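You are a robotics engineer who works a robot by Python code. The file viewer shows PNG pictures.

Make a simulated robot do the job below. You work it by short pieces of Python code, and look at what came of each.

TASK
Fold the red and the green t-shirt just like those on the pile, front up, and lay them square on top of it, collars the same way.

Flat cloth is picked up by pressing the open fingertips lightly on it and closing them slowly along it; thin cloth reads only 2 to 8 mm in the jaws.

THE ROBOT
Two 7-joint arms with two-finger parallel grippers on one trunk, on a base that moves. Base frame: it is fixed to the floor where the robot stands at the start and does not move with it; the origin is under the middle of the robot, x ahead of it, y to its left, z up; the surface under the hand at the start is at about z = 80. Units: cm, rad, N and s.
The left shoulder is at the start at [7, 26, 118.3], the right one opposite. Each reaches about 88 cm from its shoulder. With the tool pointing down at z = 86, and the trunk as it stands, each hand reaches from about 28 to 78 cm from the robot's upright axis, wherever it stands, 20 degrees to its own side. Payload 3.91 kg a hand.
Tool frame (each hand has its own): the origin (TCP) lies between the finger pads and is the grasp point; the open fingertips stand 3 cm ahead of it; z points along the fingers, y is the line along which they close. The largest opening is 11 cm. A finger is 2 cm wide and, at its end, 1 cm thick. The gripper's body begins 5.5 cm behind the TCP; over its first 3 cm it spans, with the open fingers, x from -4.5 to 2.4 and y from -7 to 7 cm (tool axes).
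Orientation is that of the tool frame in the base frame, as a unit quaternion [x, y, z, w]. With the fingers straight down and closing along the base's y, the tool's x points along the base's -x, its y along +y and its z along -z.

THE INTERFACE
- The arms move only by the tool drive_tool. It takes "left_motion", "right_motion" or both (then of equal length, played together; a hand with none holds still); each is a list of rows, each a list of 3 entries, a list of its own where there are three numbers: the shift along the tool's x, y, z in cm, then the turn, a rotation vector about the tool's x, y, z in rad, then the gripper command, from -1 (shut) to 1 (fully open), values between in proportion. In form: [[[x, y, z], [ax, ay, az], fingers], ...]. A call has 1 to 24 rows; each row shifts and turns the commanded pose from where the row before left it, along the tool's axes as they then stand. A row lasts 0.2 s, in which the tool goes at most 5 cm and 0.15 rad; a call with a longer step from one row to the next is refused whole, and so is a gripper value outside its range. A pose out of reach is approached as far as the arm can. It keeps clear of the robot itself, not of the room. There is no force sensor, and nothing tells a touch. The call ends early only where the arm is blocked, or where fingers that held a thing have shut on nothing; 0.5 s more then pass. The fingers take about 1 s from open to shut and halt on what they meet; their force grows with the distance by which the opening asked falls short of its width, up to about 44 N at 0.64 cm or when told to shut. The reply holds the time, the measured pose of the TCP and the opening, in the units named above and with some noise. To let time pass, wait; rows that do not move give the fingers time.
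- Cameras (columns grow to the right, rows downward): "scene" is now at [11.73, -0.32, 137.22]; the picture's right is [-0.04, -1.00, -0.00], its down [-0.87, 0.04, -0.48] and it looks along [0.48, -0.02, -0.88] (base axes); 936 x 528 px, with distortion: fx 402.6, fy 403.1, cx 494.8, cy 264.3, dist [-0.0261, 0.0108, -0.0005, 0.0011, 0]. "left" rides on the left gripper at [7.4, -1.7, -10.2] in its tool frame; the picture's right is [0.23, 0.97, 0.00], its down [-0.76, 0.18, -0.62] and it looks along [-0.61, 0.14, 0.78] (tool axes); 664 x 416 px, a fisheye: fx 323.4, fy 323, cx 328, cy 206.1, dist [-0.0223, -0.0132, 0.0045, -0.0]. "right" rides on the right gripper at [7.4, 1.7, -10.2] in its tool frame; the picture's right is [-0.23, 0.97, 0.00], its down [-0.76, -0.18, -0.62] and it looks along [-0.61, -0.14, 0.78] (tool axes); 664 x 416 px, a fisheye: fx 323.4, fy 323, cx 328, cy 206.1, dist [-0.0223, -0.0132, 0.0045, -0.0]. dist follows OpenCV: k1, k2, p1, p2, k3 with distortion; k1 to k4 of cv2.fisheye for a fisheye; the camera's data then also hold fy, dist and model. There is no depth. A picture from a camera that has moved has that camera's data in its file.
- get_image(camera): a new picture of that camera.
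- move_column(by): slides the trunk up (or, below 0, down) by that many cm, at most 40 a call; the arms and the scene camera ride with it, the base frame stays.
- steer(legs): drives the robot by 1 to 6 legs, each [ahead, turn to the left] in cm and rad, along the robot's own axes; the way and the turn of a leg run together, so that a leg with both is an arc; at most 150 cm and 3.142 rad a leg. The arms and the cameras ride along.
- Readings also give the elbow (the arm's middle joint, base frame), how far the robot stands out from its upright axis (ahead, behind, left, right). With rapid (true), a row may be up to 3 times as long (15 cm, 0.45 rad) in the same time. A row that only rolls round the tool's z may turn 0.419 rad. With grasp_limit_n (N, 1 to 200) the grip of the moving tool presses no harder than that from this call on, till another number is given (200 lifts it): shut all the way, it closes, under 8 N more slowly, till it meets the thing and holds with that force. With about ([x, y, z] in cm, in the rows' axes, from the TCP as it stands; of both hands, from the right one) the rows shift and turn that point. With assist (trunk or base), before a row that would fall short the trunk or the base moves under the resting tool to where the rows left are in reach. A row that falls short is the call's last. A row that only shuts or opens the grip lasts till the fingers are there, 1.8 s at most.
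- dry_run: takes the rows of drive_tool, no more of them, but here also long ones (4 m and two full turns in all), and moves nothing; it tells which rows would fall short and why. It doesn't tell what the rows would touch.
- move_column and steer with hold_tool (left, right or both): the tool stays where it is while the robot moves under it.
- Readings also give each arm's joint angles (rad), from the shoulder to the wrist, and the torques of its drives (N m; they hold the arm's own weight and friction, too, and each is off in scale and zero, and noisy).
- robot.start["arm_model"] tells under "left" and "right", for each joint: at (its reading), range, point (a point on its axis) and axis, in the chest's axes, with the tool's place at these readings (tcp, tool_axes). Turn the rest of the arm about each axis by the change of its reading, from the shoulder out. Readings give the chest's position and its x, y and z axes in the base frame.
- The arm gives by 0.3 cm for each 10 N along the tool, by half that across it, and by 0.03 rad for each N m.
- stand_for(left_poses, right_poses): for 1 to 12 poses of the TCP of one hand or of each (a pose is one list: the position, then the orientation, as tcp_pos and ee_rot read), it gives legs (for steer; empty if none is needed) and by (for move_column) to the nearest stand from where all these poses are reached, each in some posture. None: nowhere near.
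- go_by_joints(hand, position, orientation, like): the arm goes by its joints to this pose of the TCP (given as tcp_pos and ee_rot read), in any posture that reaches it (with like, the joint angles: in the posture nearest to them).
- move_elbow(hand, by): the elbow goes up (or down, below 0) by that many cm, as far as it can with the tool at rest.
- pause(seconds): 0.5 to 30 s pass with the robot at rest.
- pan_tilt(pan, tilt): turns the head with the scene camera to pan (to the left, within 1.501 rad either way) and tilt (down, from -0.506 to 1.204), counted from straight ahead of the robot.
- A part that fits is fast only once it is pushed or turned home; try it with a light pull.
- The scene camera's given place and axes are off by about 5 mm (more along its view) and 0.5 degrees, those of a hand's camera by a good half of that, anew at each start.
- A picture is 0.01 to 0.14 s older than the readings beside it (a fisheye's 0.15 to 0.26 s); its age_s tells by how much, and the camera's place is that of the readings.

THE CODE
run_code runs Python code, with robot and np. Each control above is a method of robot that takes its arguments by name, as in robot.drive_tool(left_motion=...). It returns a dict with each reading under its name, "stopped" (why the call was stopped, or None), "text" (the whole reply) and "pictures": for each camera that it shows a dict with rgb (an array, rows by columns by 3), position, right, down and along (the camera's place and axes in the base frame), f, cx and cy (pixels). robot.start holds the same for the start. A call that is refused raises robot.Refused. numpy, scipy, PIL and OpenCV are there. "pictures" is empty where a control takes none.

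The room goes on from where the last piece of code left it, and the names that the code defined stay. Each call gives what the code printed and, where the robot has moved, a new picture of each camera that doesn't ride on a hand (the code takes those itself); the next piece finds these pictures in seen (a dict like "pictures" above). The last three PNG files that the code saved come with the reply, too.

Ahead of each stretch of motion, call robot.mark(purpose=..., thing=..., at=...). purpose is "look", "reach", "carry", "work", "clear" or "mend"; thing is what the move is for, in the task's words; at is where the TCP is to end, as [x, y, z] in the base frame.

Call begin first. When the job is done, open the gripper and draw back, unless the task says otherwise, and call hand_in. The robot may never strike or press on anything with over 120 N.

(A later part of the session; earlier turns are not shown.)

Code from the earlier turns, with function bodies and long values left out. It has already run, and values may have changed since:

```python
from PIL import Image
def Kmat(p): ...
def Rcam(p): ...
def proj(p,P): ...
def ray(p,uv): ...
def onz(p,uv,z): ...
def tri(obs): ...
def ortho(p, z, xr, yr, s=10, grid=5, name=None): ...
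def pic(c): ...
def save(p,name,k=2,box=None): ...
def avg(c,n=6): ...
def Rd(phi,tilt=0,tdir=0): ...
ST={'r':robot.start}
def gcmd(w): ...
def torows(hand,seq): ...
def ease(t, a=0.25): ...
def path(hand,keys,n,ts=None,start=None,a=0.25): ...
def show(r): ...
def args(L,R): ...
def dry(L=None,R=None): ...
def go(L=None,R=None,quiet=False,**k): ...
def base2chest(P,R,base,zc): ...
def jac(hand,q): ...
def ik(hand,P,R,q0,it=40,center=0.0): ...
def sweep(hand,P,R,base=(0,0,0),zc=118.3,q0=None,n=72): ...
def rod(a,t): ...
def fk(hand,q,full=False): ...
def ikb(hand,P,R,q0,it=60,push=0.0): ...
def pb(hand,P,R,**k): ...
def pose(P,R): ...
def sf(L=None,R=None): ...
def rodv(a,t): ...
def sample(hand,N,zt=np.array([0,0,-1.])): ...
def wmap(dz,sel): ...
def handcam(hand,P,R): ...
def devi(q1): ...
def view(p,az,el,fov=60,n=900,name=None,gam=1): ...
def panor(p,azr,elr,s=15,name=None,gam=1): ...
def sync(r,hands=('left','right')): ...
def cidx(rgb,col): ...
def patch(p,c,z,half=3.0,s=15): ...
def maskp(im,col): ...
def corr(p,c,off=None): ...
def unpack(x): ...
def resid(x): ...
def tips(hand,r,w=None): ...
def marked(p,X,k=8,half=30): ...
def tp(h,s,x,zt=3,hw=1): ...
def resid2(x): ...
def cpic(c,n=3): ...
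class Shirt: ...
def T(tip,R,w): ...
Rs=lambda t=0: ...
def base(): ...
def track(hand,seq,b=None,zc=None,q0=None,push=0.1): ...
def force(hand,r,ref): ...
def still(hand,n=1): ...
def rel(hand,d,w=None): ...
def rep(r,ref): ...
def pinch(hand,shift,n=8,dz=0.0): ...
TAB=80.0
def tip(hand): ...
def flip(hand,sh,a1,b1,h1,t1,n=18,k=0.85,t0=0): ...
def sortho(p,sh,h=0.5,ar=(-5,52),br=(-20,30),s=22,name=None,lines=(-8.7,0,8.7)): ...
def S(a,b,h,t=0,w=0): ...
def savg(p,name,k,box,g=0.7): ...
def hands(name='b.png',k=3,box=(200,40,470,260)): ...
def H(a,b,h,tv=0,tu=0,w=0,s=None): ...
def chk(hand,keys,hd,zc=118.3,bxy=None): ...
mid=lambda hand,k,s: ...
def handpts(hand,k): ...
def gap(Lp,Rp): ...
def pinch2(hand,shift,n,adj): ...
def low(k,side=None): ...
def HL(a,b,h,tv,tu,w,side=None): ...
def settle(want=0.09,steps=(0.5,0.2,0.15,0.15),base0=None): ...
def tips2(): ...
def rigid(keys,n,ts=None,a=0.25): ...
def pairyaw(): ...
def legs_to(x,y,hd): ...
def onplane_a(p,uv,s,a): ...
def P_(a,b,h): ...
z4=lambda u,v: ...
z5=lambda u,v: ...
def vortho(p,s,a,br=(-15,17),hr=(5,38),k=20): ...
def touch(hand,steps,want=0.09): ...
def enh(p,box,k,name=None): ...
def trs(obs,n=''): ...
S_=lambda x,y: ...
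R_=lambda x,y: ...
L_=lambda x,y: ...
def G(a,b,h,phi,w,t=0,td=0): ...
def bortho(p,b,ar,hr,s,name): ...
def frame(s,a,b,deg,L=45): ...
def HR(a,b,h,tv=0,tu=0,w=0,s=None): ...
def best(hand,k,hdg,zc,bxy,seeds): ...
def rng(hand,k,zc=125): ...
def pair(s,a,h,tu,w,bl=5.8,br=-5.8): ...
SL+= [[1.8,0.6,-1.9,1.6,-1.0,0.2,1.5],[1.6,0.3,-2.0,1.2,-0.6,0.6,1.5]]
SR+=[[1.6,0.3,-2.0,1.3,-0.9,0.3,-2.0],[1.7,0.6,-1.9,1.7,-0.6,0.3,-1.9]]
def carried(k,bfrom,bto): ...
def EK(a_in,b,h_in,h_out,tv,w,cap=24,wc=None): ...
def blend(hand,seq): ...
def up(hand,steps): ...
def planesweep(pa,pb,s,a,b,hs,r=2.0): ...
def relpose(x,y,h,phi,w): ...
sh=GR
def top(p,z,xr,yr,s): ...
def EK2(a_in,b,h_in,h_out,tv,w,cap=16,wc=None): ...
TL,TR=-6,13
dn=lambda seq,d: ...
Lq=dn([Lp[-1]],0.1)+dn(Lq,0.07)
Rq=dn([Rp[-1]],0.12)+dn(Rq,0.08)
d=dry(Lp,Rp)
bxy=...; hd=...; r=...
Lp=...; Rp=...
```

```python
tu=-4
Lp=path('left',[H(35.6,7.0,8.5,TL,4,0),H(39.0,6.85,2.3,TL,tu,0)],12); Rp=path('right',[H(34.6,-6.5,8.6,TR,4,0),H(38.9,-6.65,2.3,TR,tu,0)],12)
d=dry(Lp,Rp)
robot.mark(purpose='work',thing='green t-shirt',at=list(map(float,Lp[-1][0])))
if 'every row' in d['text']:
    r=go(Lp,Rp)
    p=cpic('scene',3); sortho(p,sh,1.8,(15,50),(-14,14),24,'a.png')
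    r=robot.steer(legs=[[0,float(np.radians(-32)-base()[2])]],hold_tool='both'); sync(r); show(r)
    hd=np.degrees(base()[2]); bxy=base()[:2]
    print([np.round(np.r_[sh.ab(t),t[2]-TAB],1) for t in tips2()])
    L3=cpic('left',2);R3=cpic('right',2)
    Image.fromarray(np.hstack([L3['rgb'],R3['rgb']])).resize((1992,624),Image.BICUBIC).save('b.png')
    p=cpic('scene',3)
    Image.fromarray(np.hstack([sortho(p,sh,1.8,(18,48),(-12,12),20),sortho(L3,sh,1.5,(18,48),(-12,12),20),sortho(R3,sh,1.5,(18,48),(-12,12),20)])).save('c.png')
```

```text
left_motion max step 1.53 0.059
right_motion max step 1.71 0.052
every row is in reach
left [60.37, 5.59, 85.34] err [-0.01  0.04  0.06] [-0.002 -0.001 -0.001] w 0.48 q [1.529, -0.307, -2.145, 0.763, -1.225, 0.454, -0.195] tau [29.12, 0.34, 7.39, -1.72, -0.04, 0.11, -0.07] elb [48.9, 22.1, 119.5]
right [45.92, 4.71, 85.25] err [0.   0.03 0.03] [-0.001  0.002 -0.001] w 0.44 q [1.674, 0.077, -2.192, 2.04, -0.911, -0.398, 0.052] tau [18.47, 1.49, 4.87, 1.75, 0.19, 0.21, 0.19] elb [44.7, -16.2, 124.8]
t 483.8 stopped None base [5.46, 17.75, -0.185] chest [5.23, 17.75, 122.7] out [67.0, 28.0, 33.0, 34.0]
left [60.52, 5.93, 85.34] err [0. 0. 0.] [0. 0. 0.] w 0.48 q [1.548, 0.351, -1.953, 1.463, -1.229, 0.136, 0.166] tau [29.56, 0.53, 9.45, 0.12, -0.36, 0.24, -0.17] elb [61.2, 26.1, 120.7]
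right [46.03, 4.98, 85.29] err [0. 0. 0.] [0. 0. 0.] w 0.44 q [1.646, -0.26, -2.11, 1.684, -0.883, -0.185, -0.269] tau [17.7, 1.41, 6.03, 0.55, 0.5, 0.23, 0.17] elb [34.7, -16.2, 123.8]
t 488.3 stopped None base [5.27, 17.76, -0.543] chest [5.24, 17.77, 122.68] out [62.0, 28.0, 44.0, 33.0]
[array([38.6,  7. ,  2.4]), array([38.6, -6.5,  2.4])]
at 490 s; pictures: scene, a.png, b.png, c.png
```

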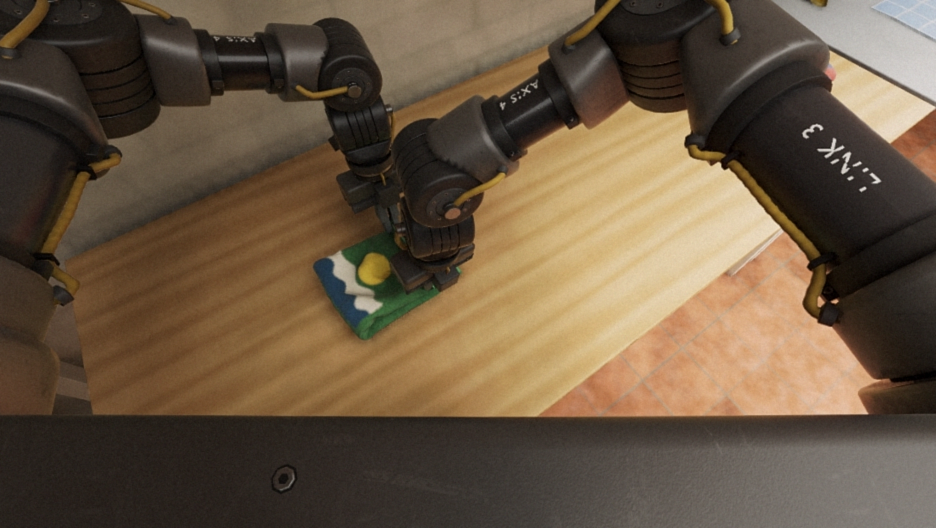

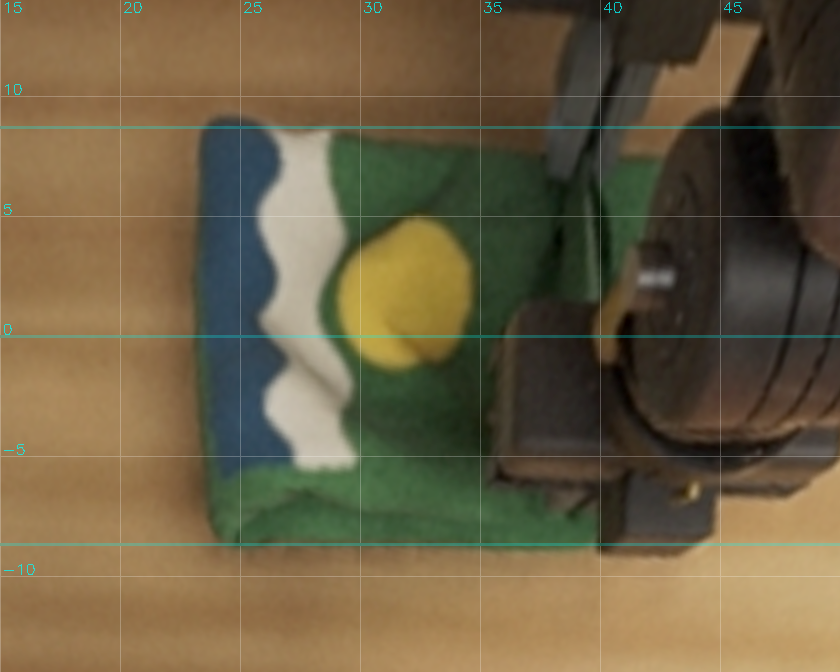

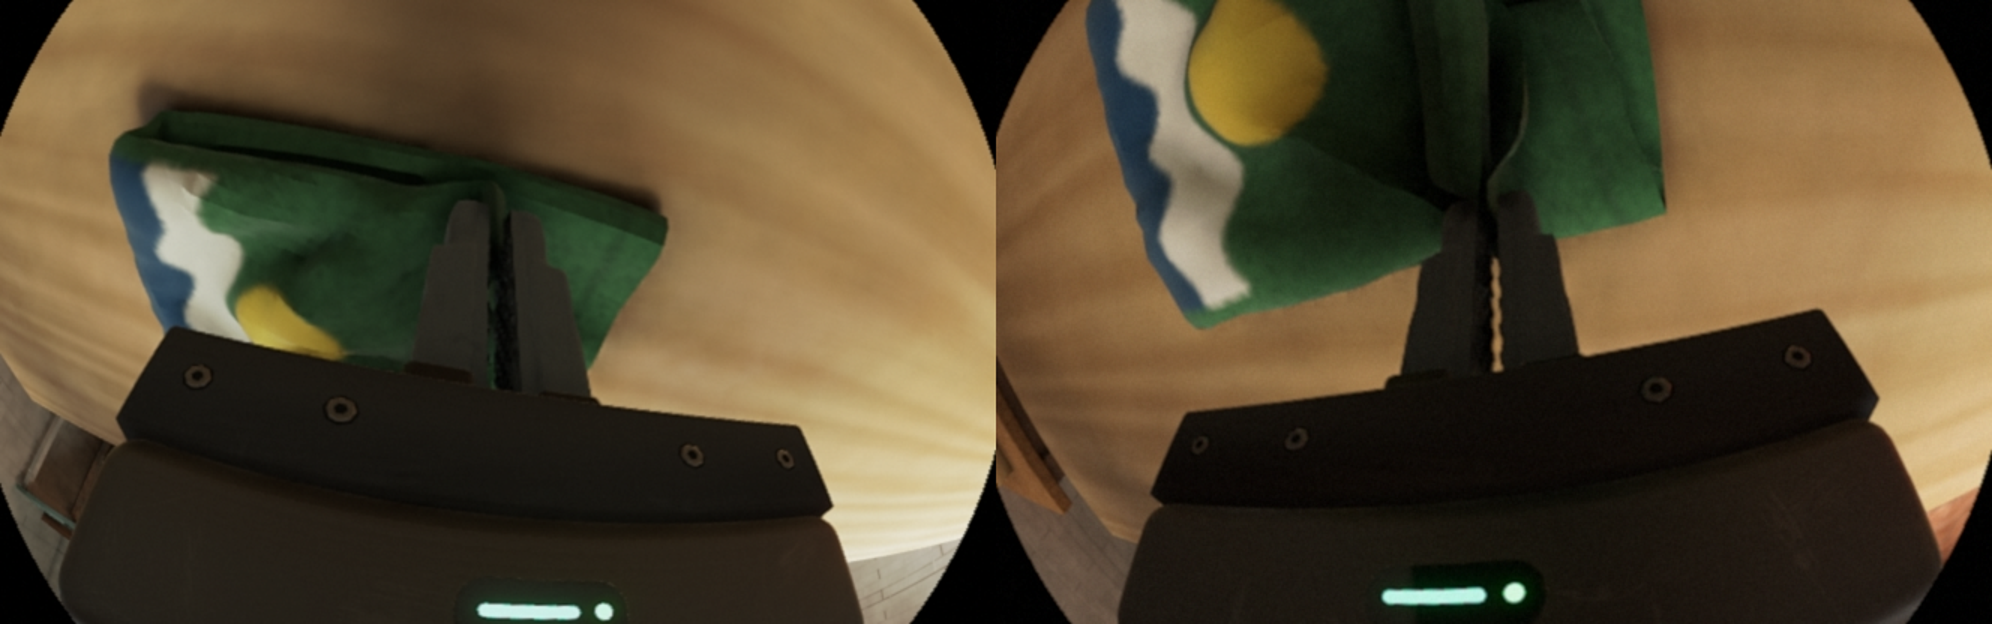

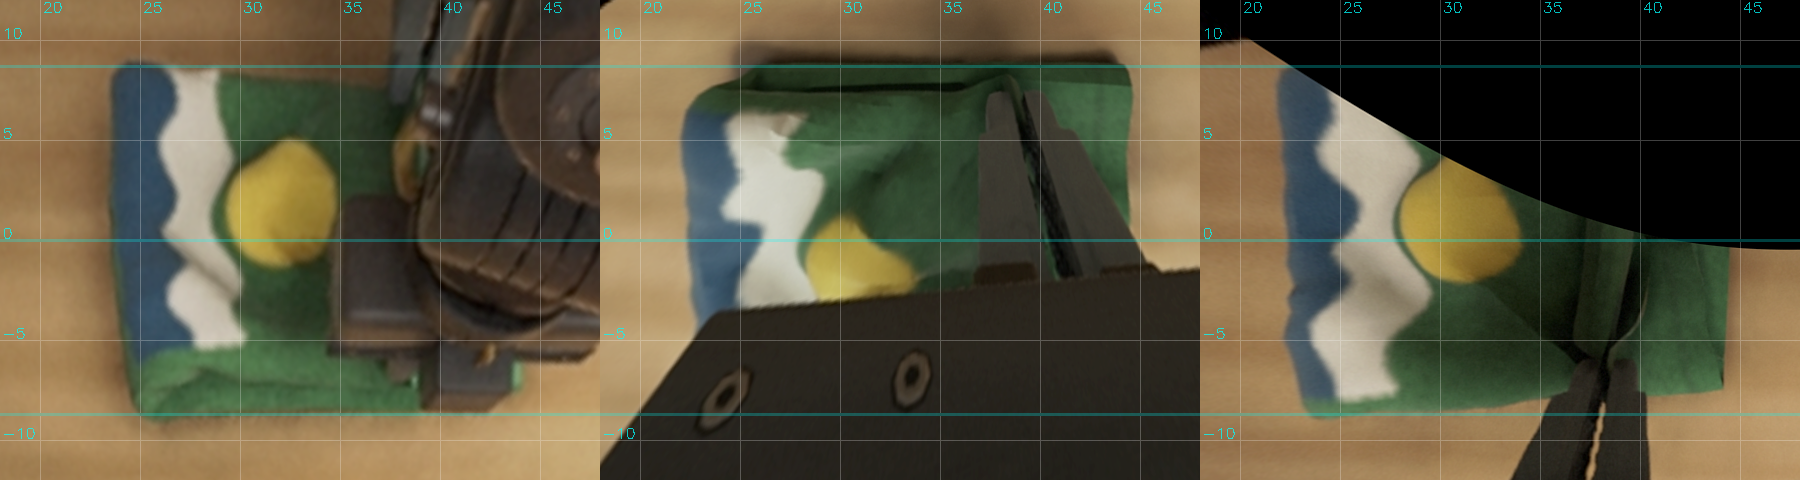

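```python
TL,TR=-7,14
ws=np.r_[0.0,0.0,np.linspace(1.0,6.0,8)]
ai=np.r_[39.0,39.3,np.linspace(39.4,39.9,8)]
Lp=[EK(a,6.7,hi,hi-0.25*min(1,w),TL,max(w,0.6),wc=w) for a,w,hi in zip(ai,ws,np.linspace(2.15,1.8,10))]
Rp=[EK(a,-6.6,hi,hi-0.25*min(1,w),TR,max(w,0.6),wc=w) for a,w,hi in zip(ai,ws,np.linspace(2.1,1.75,10))]
Lp=blend('left',Lp); Rp=blend('right',Rp)
g=gap(Lp,Rp); print(g); d=dry(Lp,Rp)
robot.mark(purpose='work',thing='green t-shirt',at=list(map(float,Lp[-1][0])))
if 'every row' in d['text'] and g>2.5:
    r=go(Lp,Rp)
    L3=cpic('left',3);R3=cpic('right',3); p=cpic('scene',3)
    Image.fromarray((255*(np.hstack([L3['rgb'],R3['rgb']])/255.)**0.7).astype(np.uint8)).resize((1992,624),Image.BICUBIC).save('b.png')
    Image.fromarray(np.hstack([sortho(p,sh,1.8,(18,48),(-12,12),20),sortho(L3,sh,1.2,(18,48),(-12,12),20),sortho(R3,sh,1.2,(18,48),(-12,12),20)])).save('c.png')
```

```text
3.7
left_motion max step 0.68 0.088
right_motion max step 0.65 0.087
every row is in reach
left [60.57, 1.78, 84.81] err [0.03 0.03 0.03] [ 0.005  0.003 -0.002] w 5.99 q [1.532, 0.25, -1.962, 1.311, -1.199, 0.194, 0.124] tau [31.3, 1.6, 9.81, 0.49, -0.13, 0.22, -0.18] elb [60.0, 22.6, 120.2]
right [46.17, 0.77, 84.83] err [-0.01 -0.02  0.04] [0.003 0.    0.002] w 5.96 q [1.613, -0.161, -2.093, 1.714, -0.923, -0.25, -0.344] tau [19.32, 1.54, 6.28, 0.98, 0.24, -0.1, 0.27] elb [33.8, -19.9, 122.8]
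t 492.2 stopped None base [5.27, 17.76, -0.543] chest [5.24, 17.74, 122.74] out [64.0, 28.0, 41.0, 32.0]
at 493 s; pictures: scene, b.png, c.png
```

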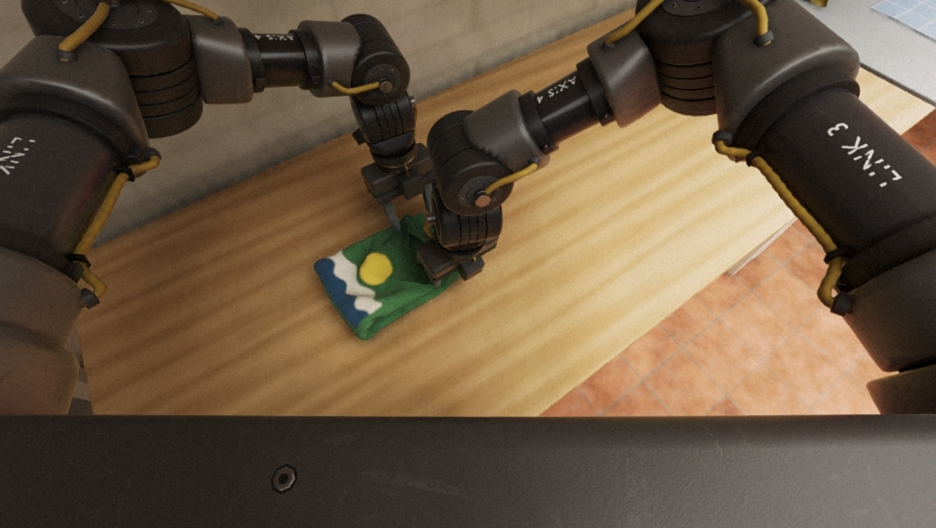

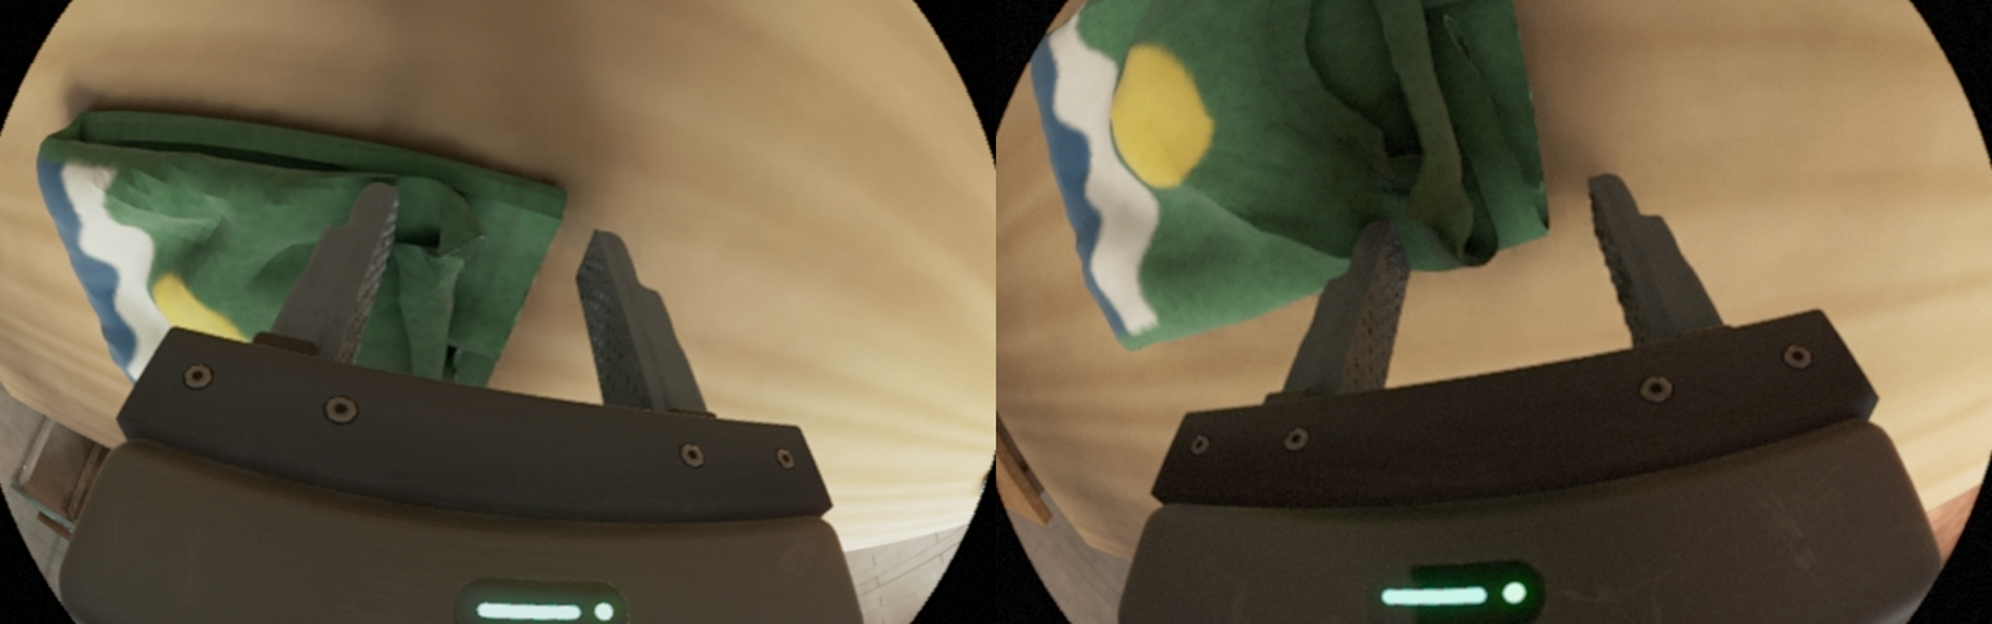

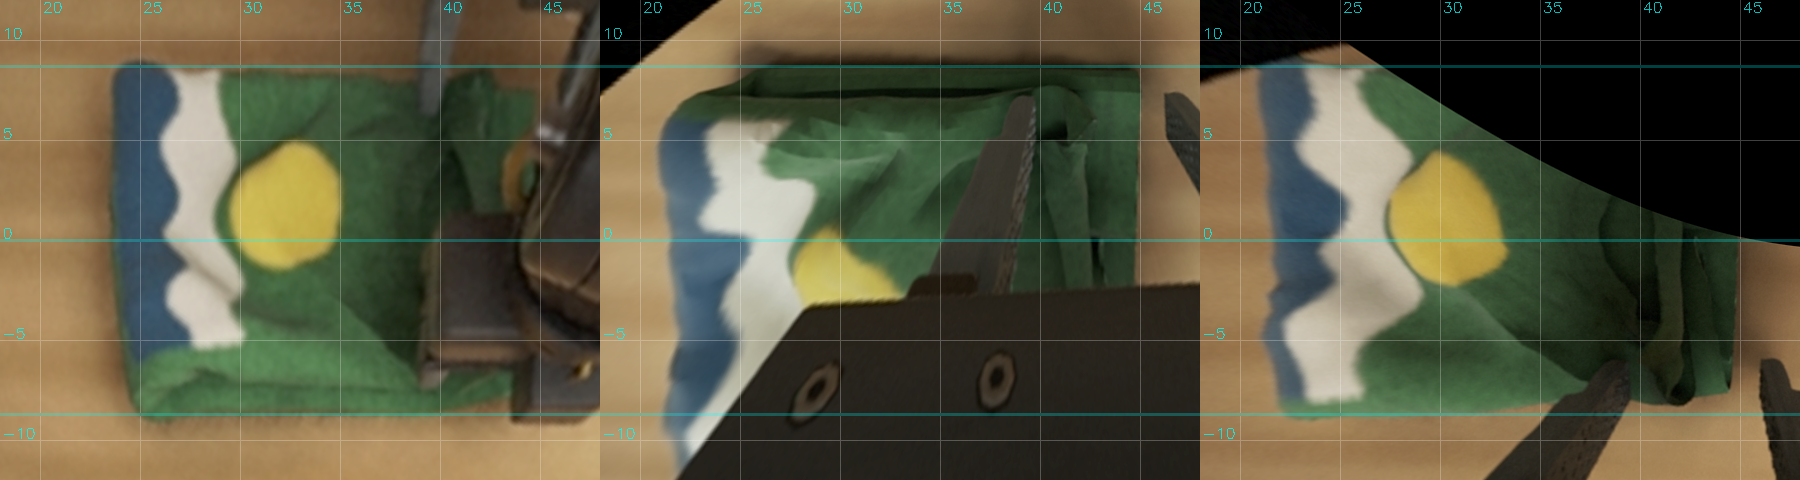

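```python
P3=cpic('scene'); L3=cpic('left'); R3=cpic('right')
hands('b.png',2,(120,0,560,330))
sortho(P3,sh,2.0,(15,55),(-16,16),24,'a.png')
savg(P3,'c.png',2,(200,50,750,450))
print(tips2(), sh.N, sh.au)
```

```text
(array([60.16510909,  1.83683989, 81.80781637]), array([46.89516939,  0.9431395 , 81.87778776])) [50.59770079 44.18764493] -86.14707719853146
at 493 s; pictures: b.png, a.png, c.png
```

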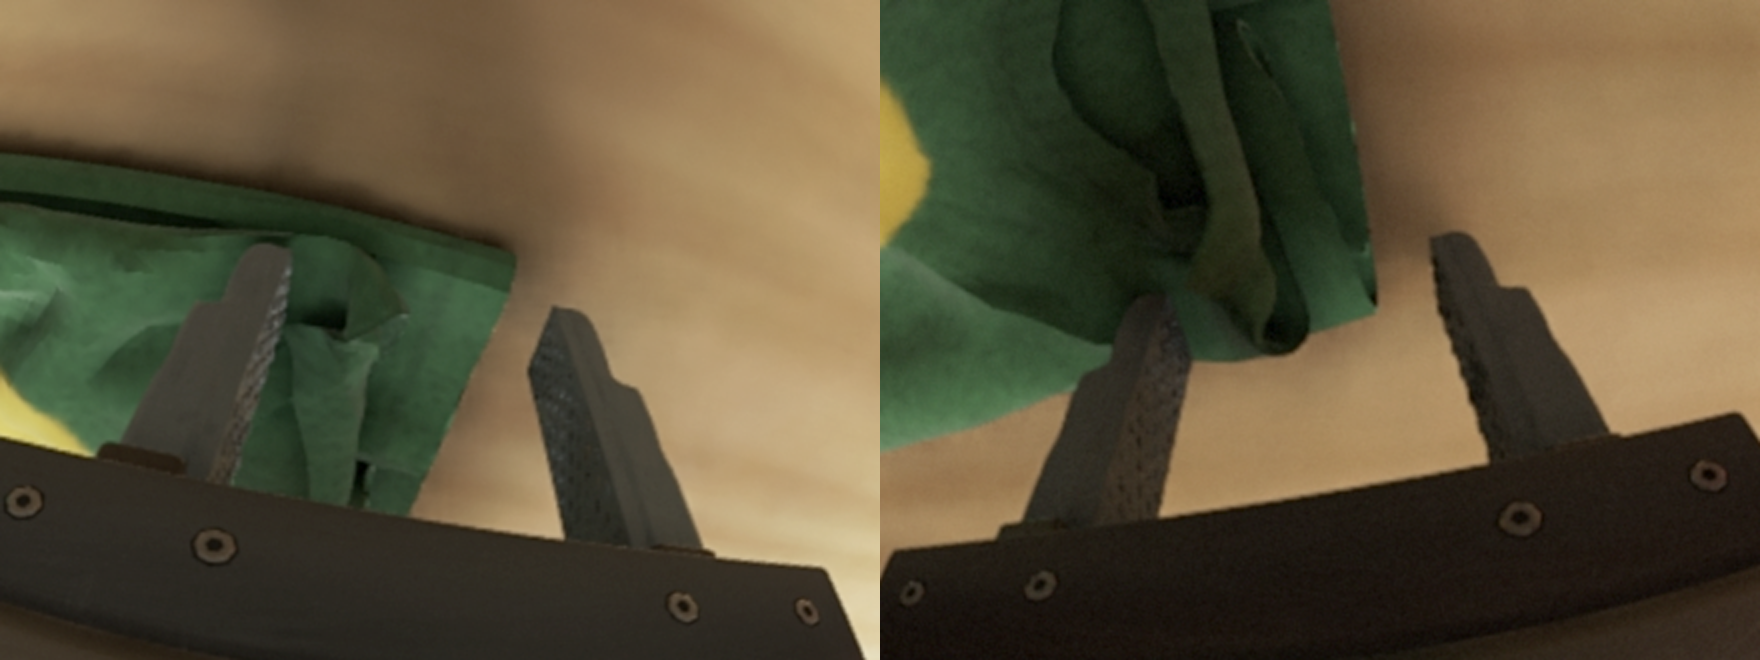

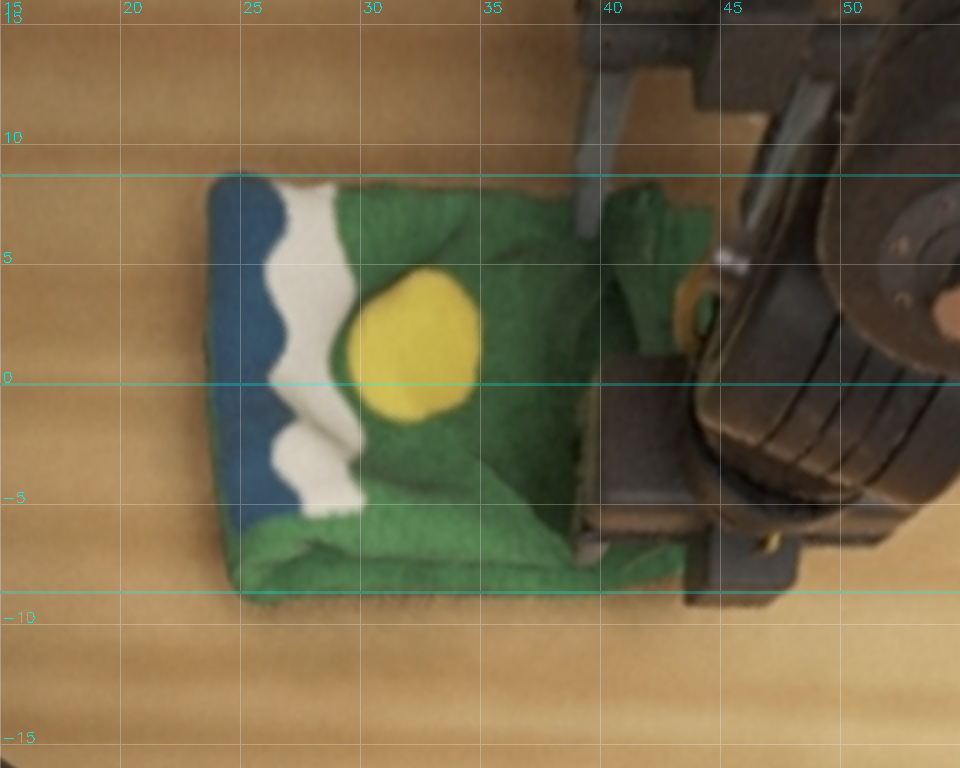

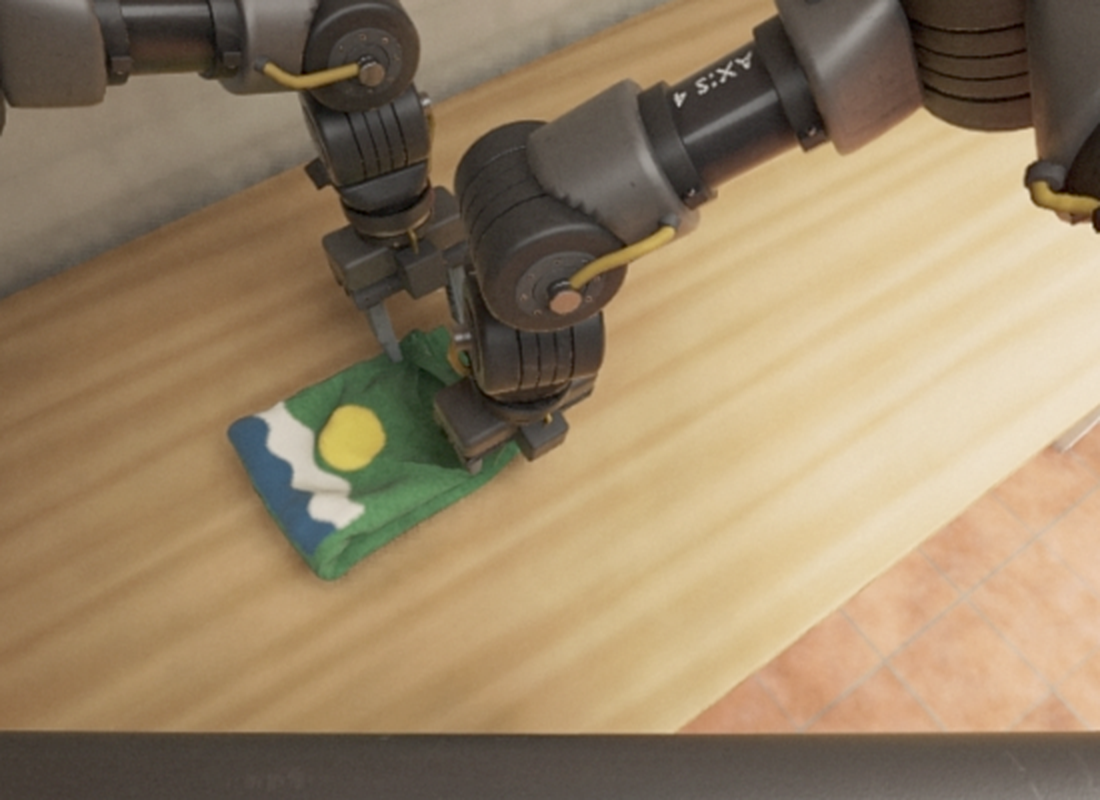

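```python
savg(L3,'a.png',2.4,(0,0,664,416),0.6); savg(R3,'b.png',2.4,(0,0,664,416),0.6)
Image.fromarray(np.hstack([sortho(q,sh,1.5,(32,50),(-12,12),36) for q in (L3,R3)])).save('c.png')
```

```text
at 493 s; pictures: a.png, b.png, c.png
```

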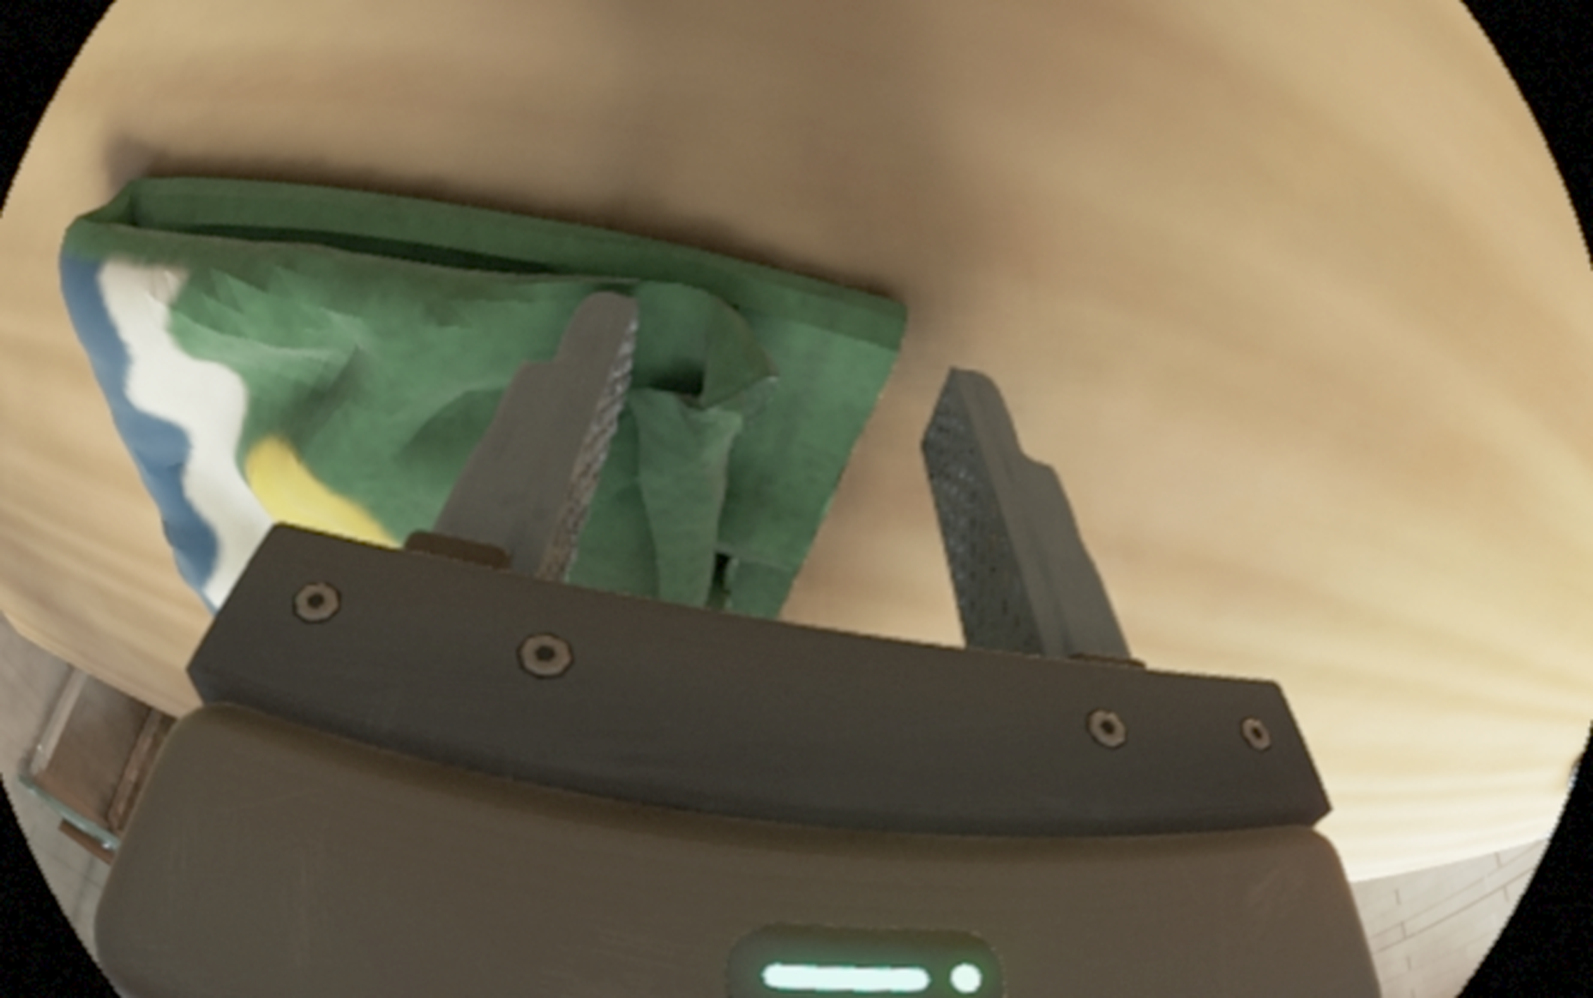

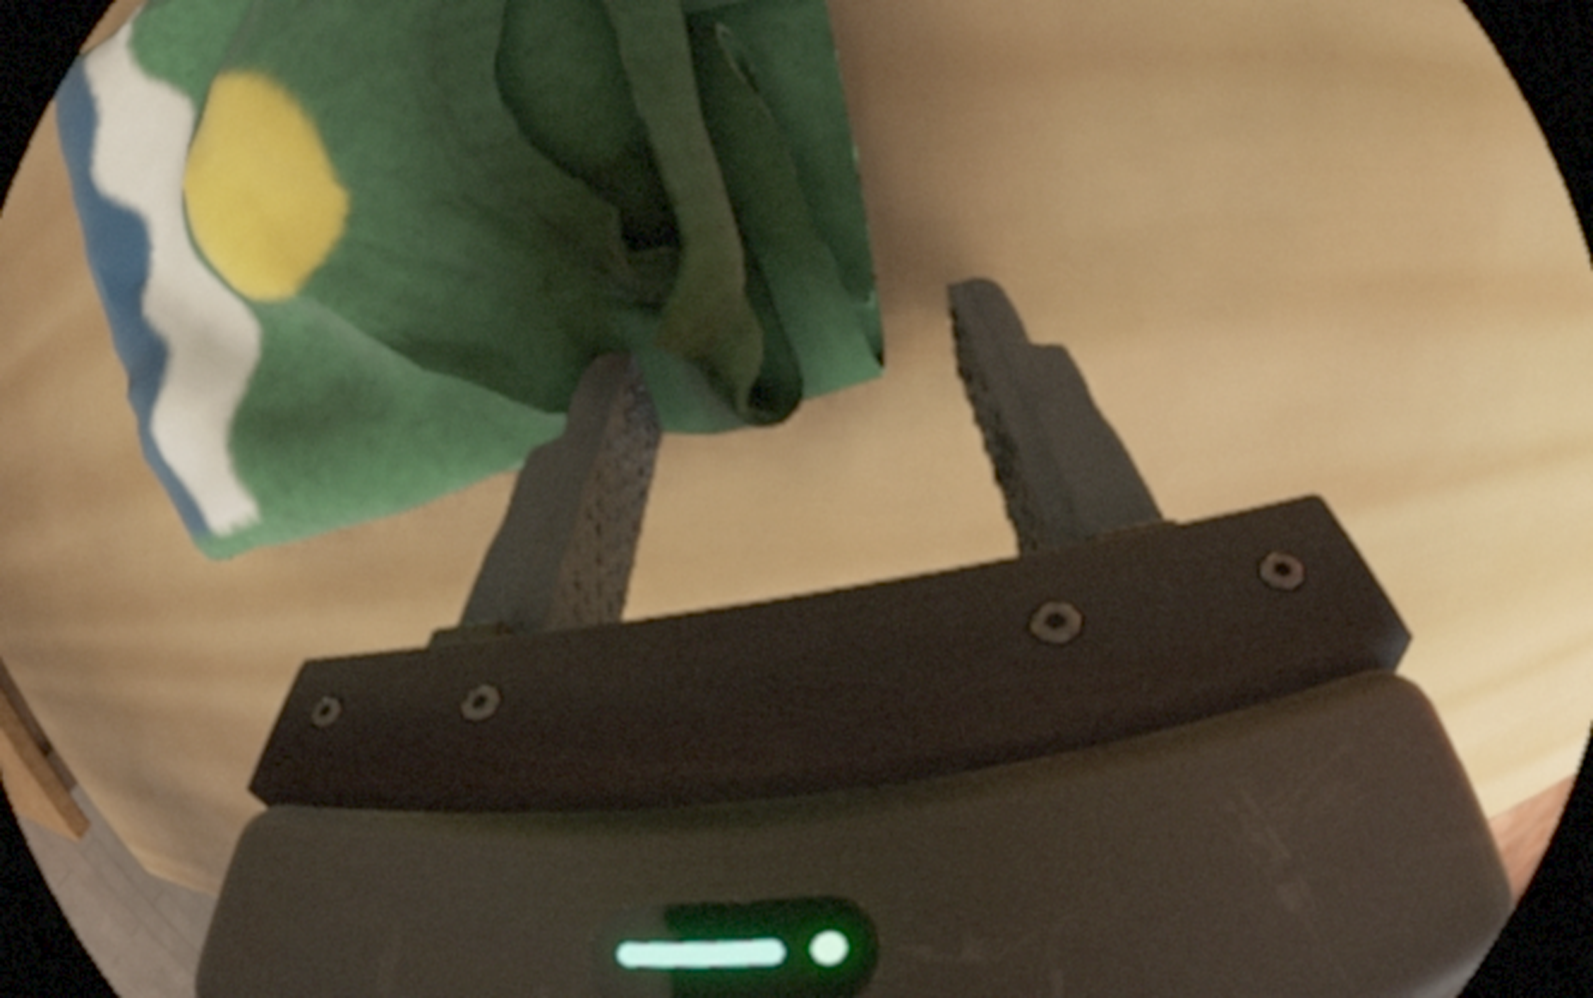

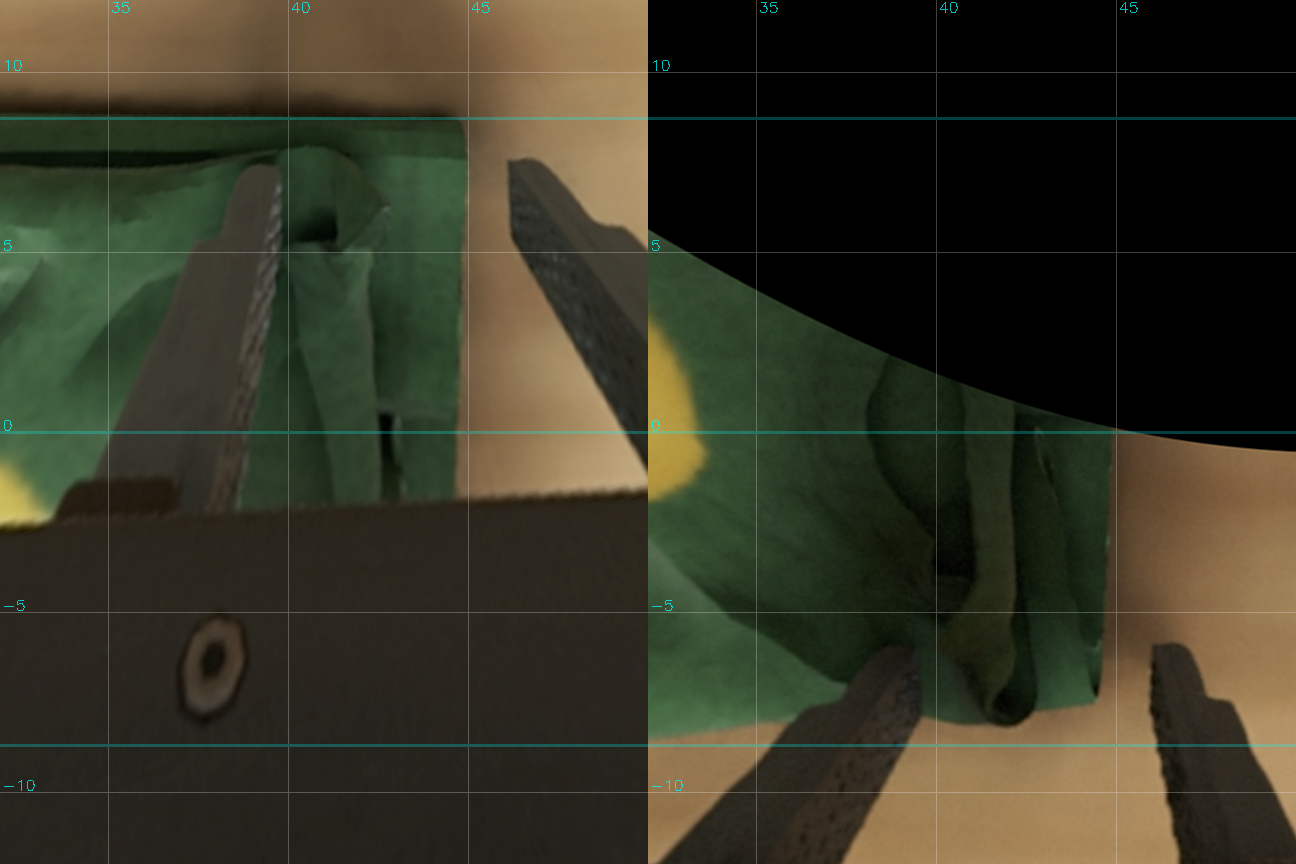

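```python
print(base(), ST['r']['chest position'])
hdg=np.degrees(base()[2]); bxy=base()[:2]; zc=ST['r']['chest position'][2]
print(L3['position'],R3['position'])
def ab(p): return np.r_[(p[:2]-sh.N)@sh.u,(p[:2]-sh.N)@sh.v,p[2]-TAB].round(2)
print(ab(np.array(L3['position'])),ab(np.array(R3['position'])))
for tl in (-7,-12,-16):
  for tr,b in ((20,-2.5),(26,-2),(30,-1.5),(34,-1)):
    l=EK(39.9,6.6,0.9,0.7,tl,6)
    rr=[EK(a,b,1.8,1.8,tr,6) for a in (38.5,41,43,46)]
    print(tl,tr,b,gap([l]*4,rr), chk('left',[l],hdg,zc,bxy),'|',chk('right',rr,hdg,zc,bxy))
```

```text
(5.24, 17.74, -0.543) [5.24, 17.74, 122.74]
[68.96179367  3.65803057 94.28257444] [50.55208789 -0.8250385  96.62092953]
[41.67 15.6  14.28] [44.91 -3.07 16.62]
-7 20 -2.5 1.6 0.0/0.42j5 | 0.0/0.23j2 0.0/0.29j2 0.0/0.33j2 0.0/0.40j2
-7 26 -2 2.7 0.0/0.42j5 | 0.0/0.26j2 0.0/0.33j2 0.0/0.37j2 0.0/0.44j2
-7 30 -1.5 3.3 0.0/0.42j5 | 0.0/0.29j2 0.0/0.35j2 0.0/0.40j2 0.0/0.48j2
-7 34 -1 3.9 0.0/0.42j5 | 0.0/0.32j2 0.0/0.39j2 0.0/0.44j2 0.0/0.51j2
-12 20 -2.5 2.6 0.0/0.42j5 | 0.0/0.23j2 0.0/0.29j2 0.0/0.33j2 0.0/0.40j2
-12 26 -2 3.8 0.0/0.42j5 | 0.0/0.26j2 0.0/0.33j2 0.0/0.37j2 0.0/0.44j2
-12 30 -1.5 4.4 0.0/0.42j5 | 0.0/0.29j2 0.0/0.35j2 0.0/0.40j2 0.0/0.48j2
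-12 34 -1 5.0 0.0/0.42j5 | 0.0/0.32j2 0.0/0.39j2 0.0/0.44j2 0.0/0.51j2
-16 20 -2.5 3.6 0.0/0.42j5 | 0.0/0.23j2 0.0/0.29j2 0.0/0.33j2 0.0/0.40j2
-16 26 -2 4.7 0.0/0.42j5 | 0.0/0.26j2 0.0/0.33j2 0.0/0.37j2 0.0/0.44j2
-16 30 -1.5 5.3 0.0/0.42j5 | 0.0/0.29j2 0.0/0.35j2 0.0/0.40j2 0.0/0.48j2
-16 34 -1 5.9 0.0/0.42j5 | 0.0/0.32j2 0.0/0.39j2 0.0/0.44j2 0.0/0.51j2
at 493 s; pictures: none, as the robot has not moved
```

```python
Lk=[EK(39.9,6.6,1.5,1.3,-11,6),EK(39.9,6.6,0.92,0.7,-11,6)]
Lp=path('left',Lk,6,ts=[0.55,1]); Lp+= [Lp[-1]]*14
Rk=[EK(39.7,-6.0,3.1,3.0,19,6),EK(39.5,-2.2,3.2,3.2,28,6),EK(39.5,-0.7,2.0,2.1,30,6),EK(41.0,-0.6,1.7,1.8,30,6),EK(43.5,-0.6,1.65,1.75,30,6),EK(45.3,-0.6,1.7,1.8,30,6)]
Rp=path('right',Rk,20,ts=[0.14,0.34,0.5,0.62,0.83,1],a=0.12)
print(gap(Lp,Rp)); dry(Lp,Rp)
robot.mark(purpose='work',thing='green t-shirt collar',at=[float(x) for x in Rp[-1][0]])
r=go(Lp,Rp)
L3=cpic('left'); R3=cpic('right'); hands('b.png',2,(120,0,560,330))
Image.fromarray(np.hstack([sortho(q,sh,1.5,(32,50),(-12,12),36) for q in (L3,R3)])).save('c.png')
```

```text
3.3
left_motion max step 0.3 0.028
right_motion max step 1.2 0.045
every row is in reach
left [60.66, 1.76, 84.01] err [ 0.02 -0.01  0.06] [ 0.006  0.002 -0.003] w 5.99 q [1.511, 0.244, -1.963, 1.237, -1.192, 0.272, 0.059] tau [29.38, -0.18, 9.99, 0.59, -0.09, 0.34, -0.14] elb [59.9, 22.4, 119.2]
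right [51.8, -4.14, 84.85] err [ 0.05 -0.03 -0.  ] [ 0.005 -0.002  0.001] w 5.96 q [1.566, -0.042, -2.112, 1.693, -0.778, -0.534, -0.548] tau [21.12, 1.05, 6.27, 1.05, 0.58, -0.23, 0.22] elb [32.1, -24.1, 120.8]
t 496.9 stopped None base [5.27, 17.76, -0.543] chest [5.24, 17.74, 122.61] out [65.0, 28.0, 40.0, 32.0]
at 497 s; pictures: scene, b.png, c.png
```

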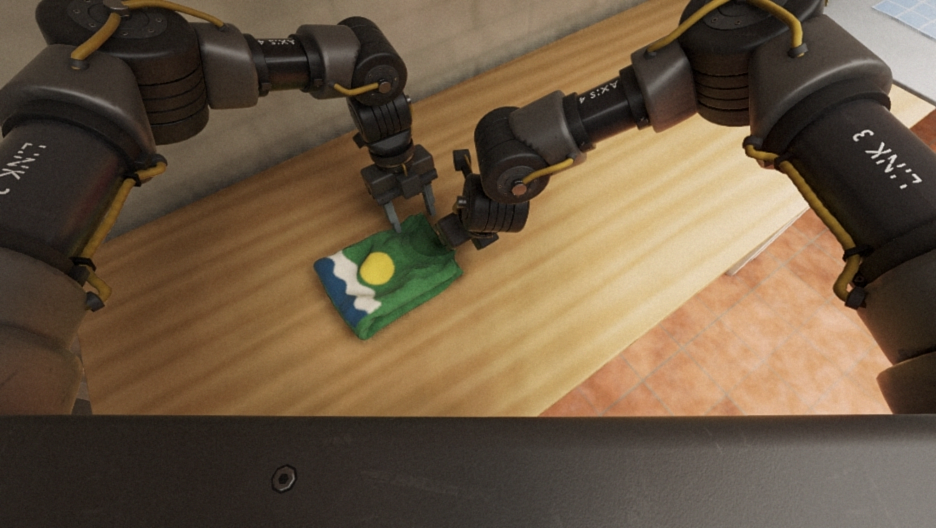

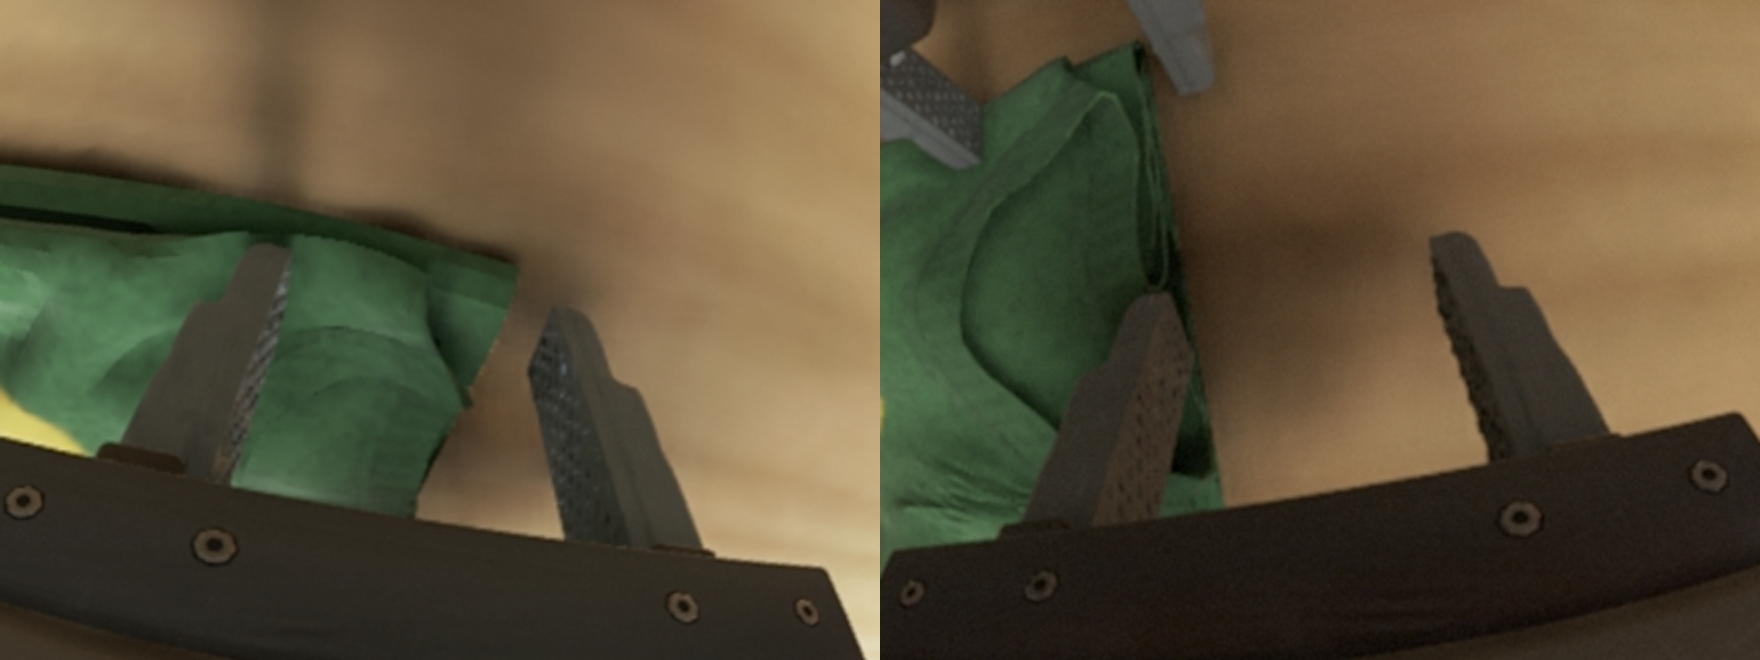

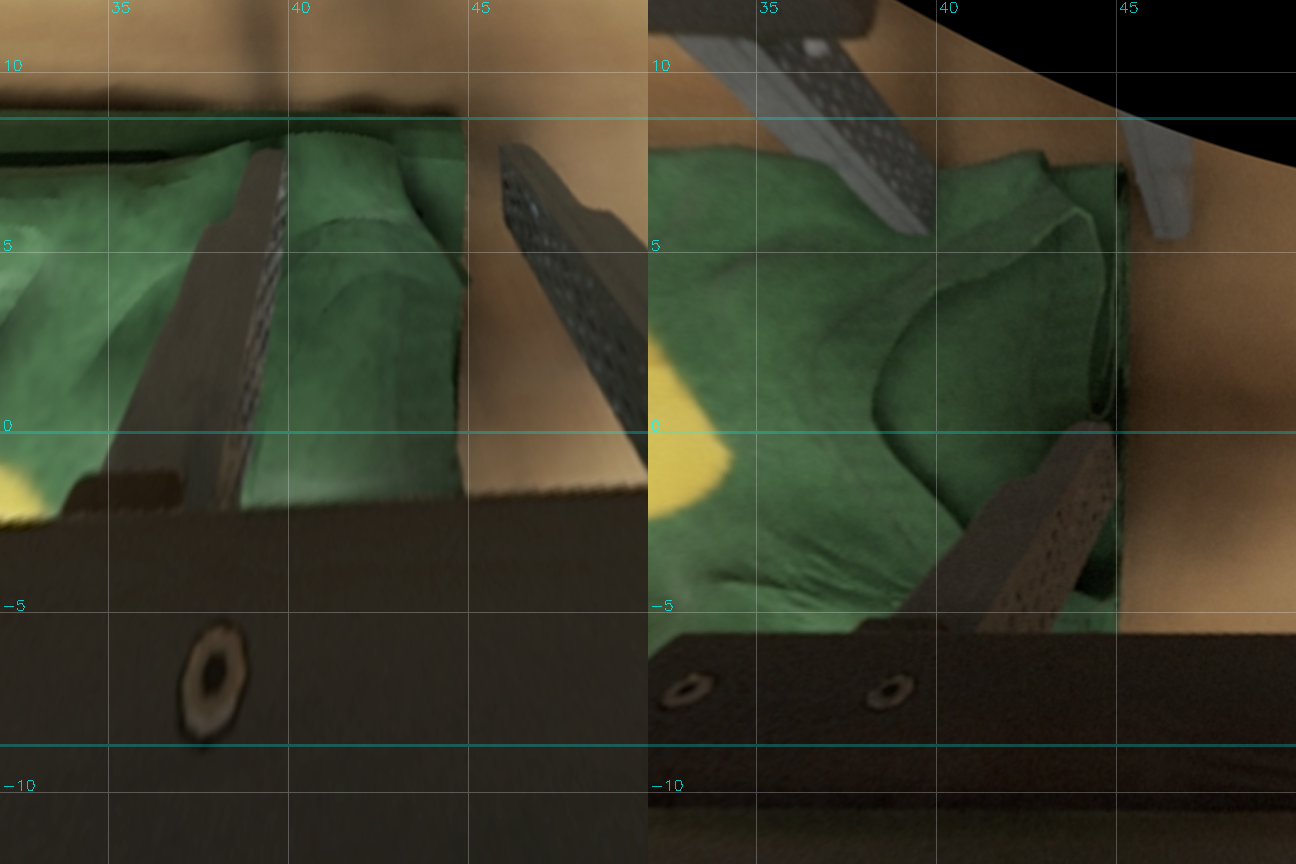

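```python
Rk=[EK(45.4,-1.0,3.0,3.0,29,6),EK(43.2,-3.6,4.3,4.2,21,6.2),EK(40.3,-5.9,3.6,3.3,14,6.4),EK(40.1,-6.0,2.4,1.9,14,6.4)]
Rp=path('right',Rk,11,ts=[0.2,0.5,0.8,1],a=0.2)
Lp=still('left',11)
print(gap(Lp,Rp))
robot.mark(purpose='reach',thing='green t-shirt',at=[float(x) for x in Rp[-1][0]])
r=go(None,Rp)
L3=cpic('left'); R3=cpic('right'); hands('b.png',2,(120,0,560,330))
Image.fromarray(np.hstack([sortho(q,sh,0.6,(32,50),(-12,12),36) for q in (L3,R3)])).save('c.png')
```

```text
3.4
left [60.66, 1.76, 84.01] err [ 0.02 -0.01  0.06] [ 0.006  0.002 -0.003] w 5.99 q [1.511, 0.244, -1.963, 1.237, -1.192, 0.272, 0.059] tau [29.67, 0.52, 9.52, -0.06, -0.13, 0.34, -0.1] elb [59.9, 22.4, 119.3]
right [46.8, 0.34, 85.32] err [-0.01  0.    0.  ] [-0.001  0.001 -0.   ] w 6.25 q [1.592, -0.119, -2.04, 1.7, -0.944, -0.239, -0.394] tau [19.35, 1.27, 6.22, 0.69, 0.43, 0.04, 0.19] elb [33.3, -21.3, 122.0]
t 499.5 stopped None base [5.27, 17.76, -0.543] chest [5.24, 17.75, 122.66] out [65.0, 28.0, 40.0, 32.0]
at 500 s; pictures: scene, b.png, c.png
```

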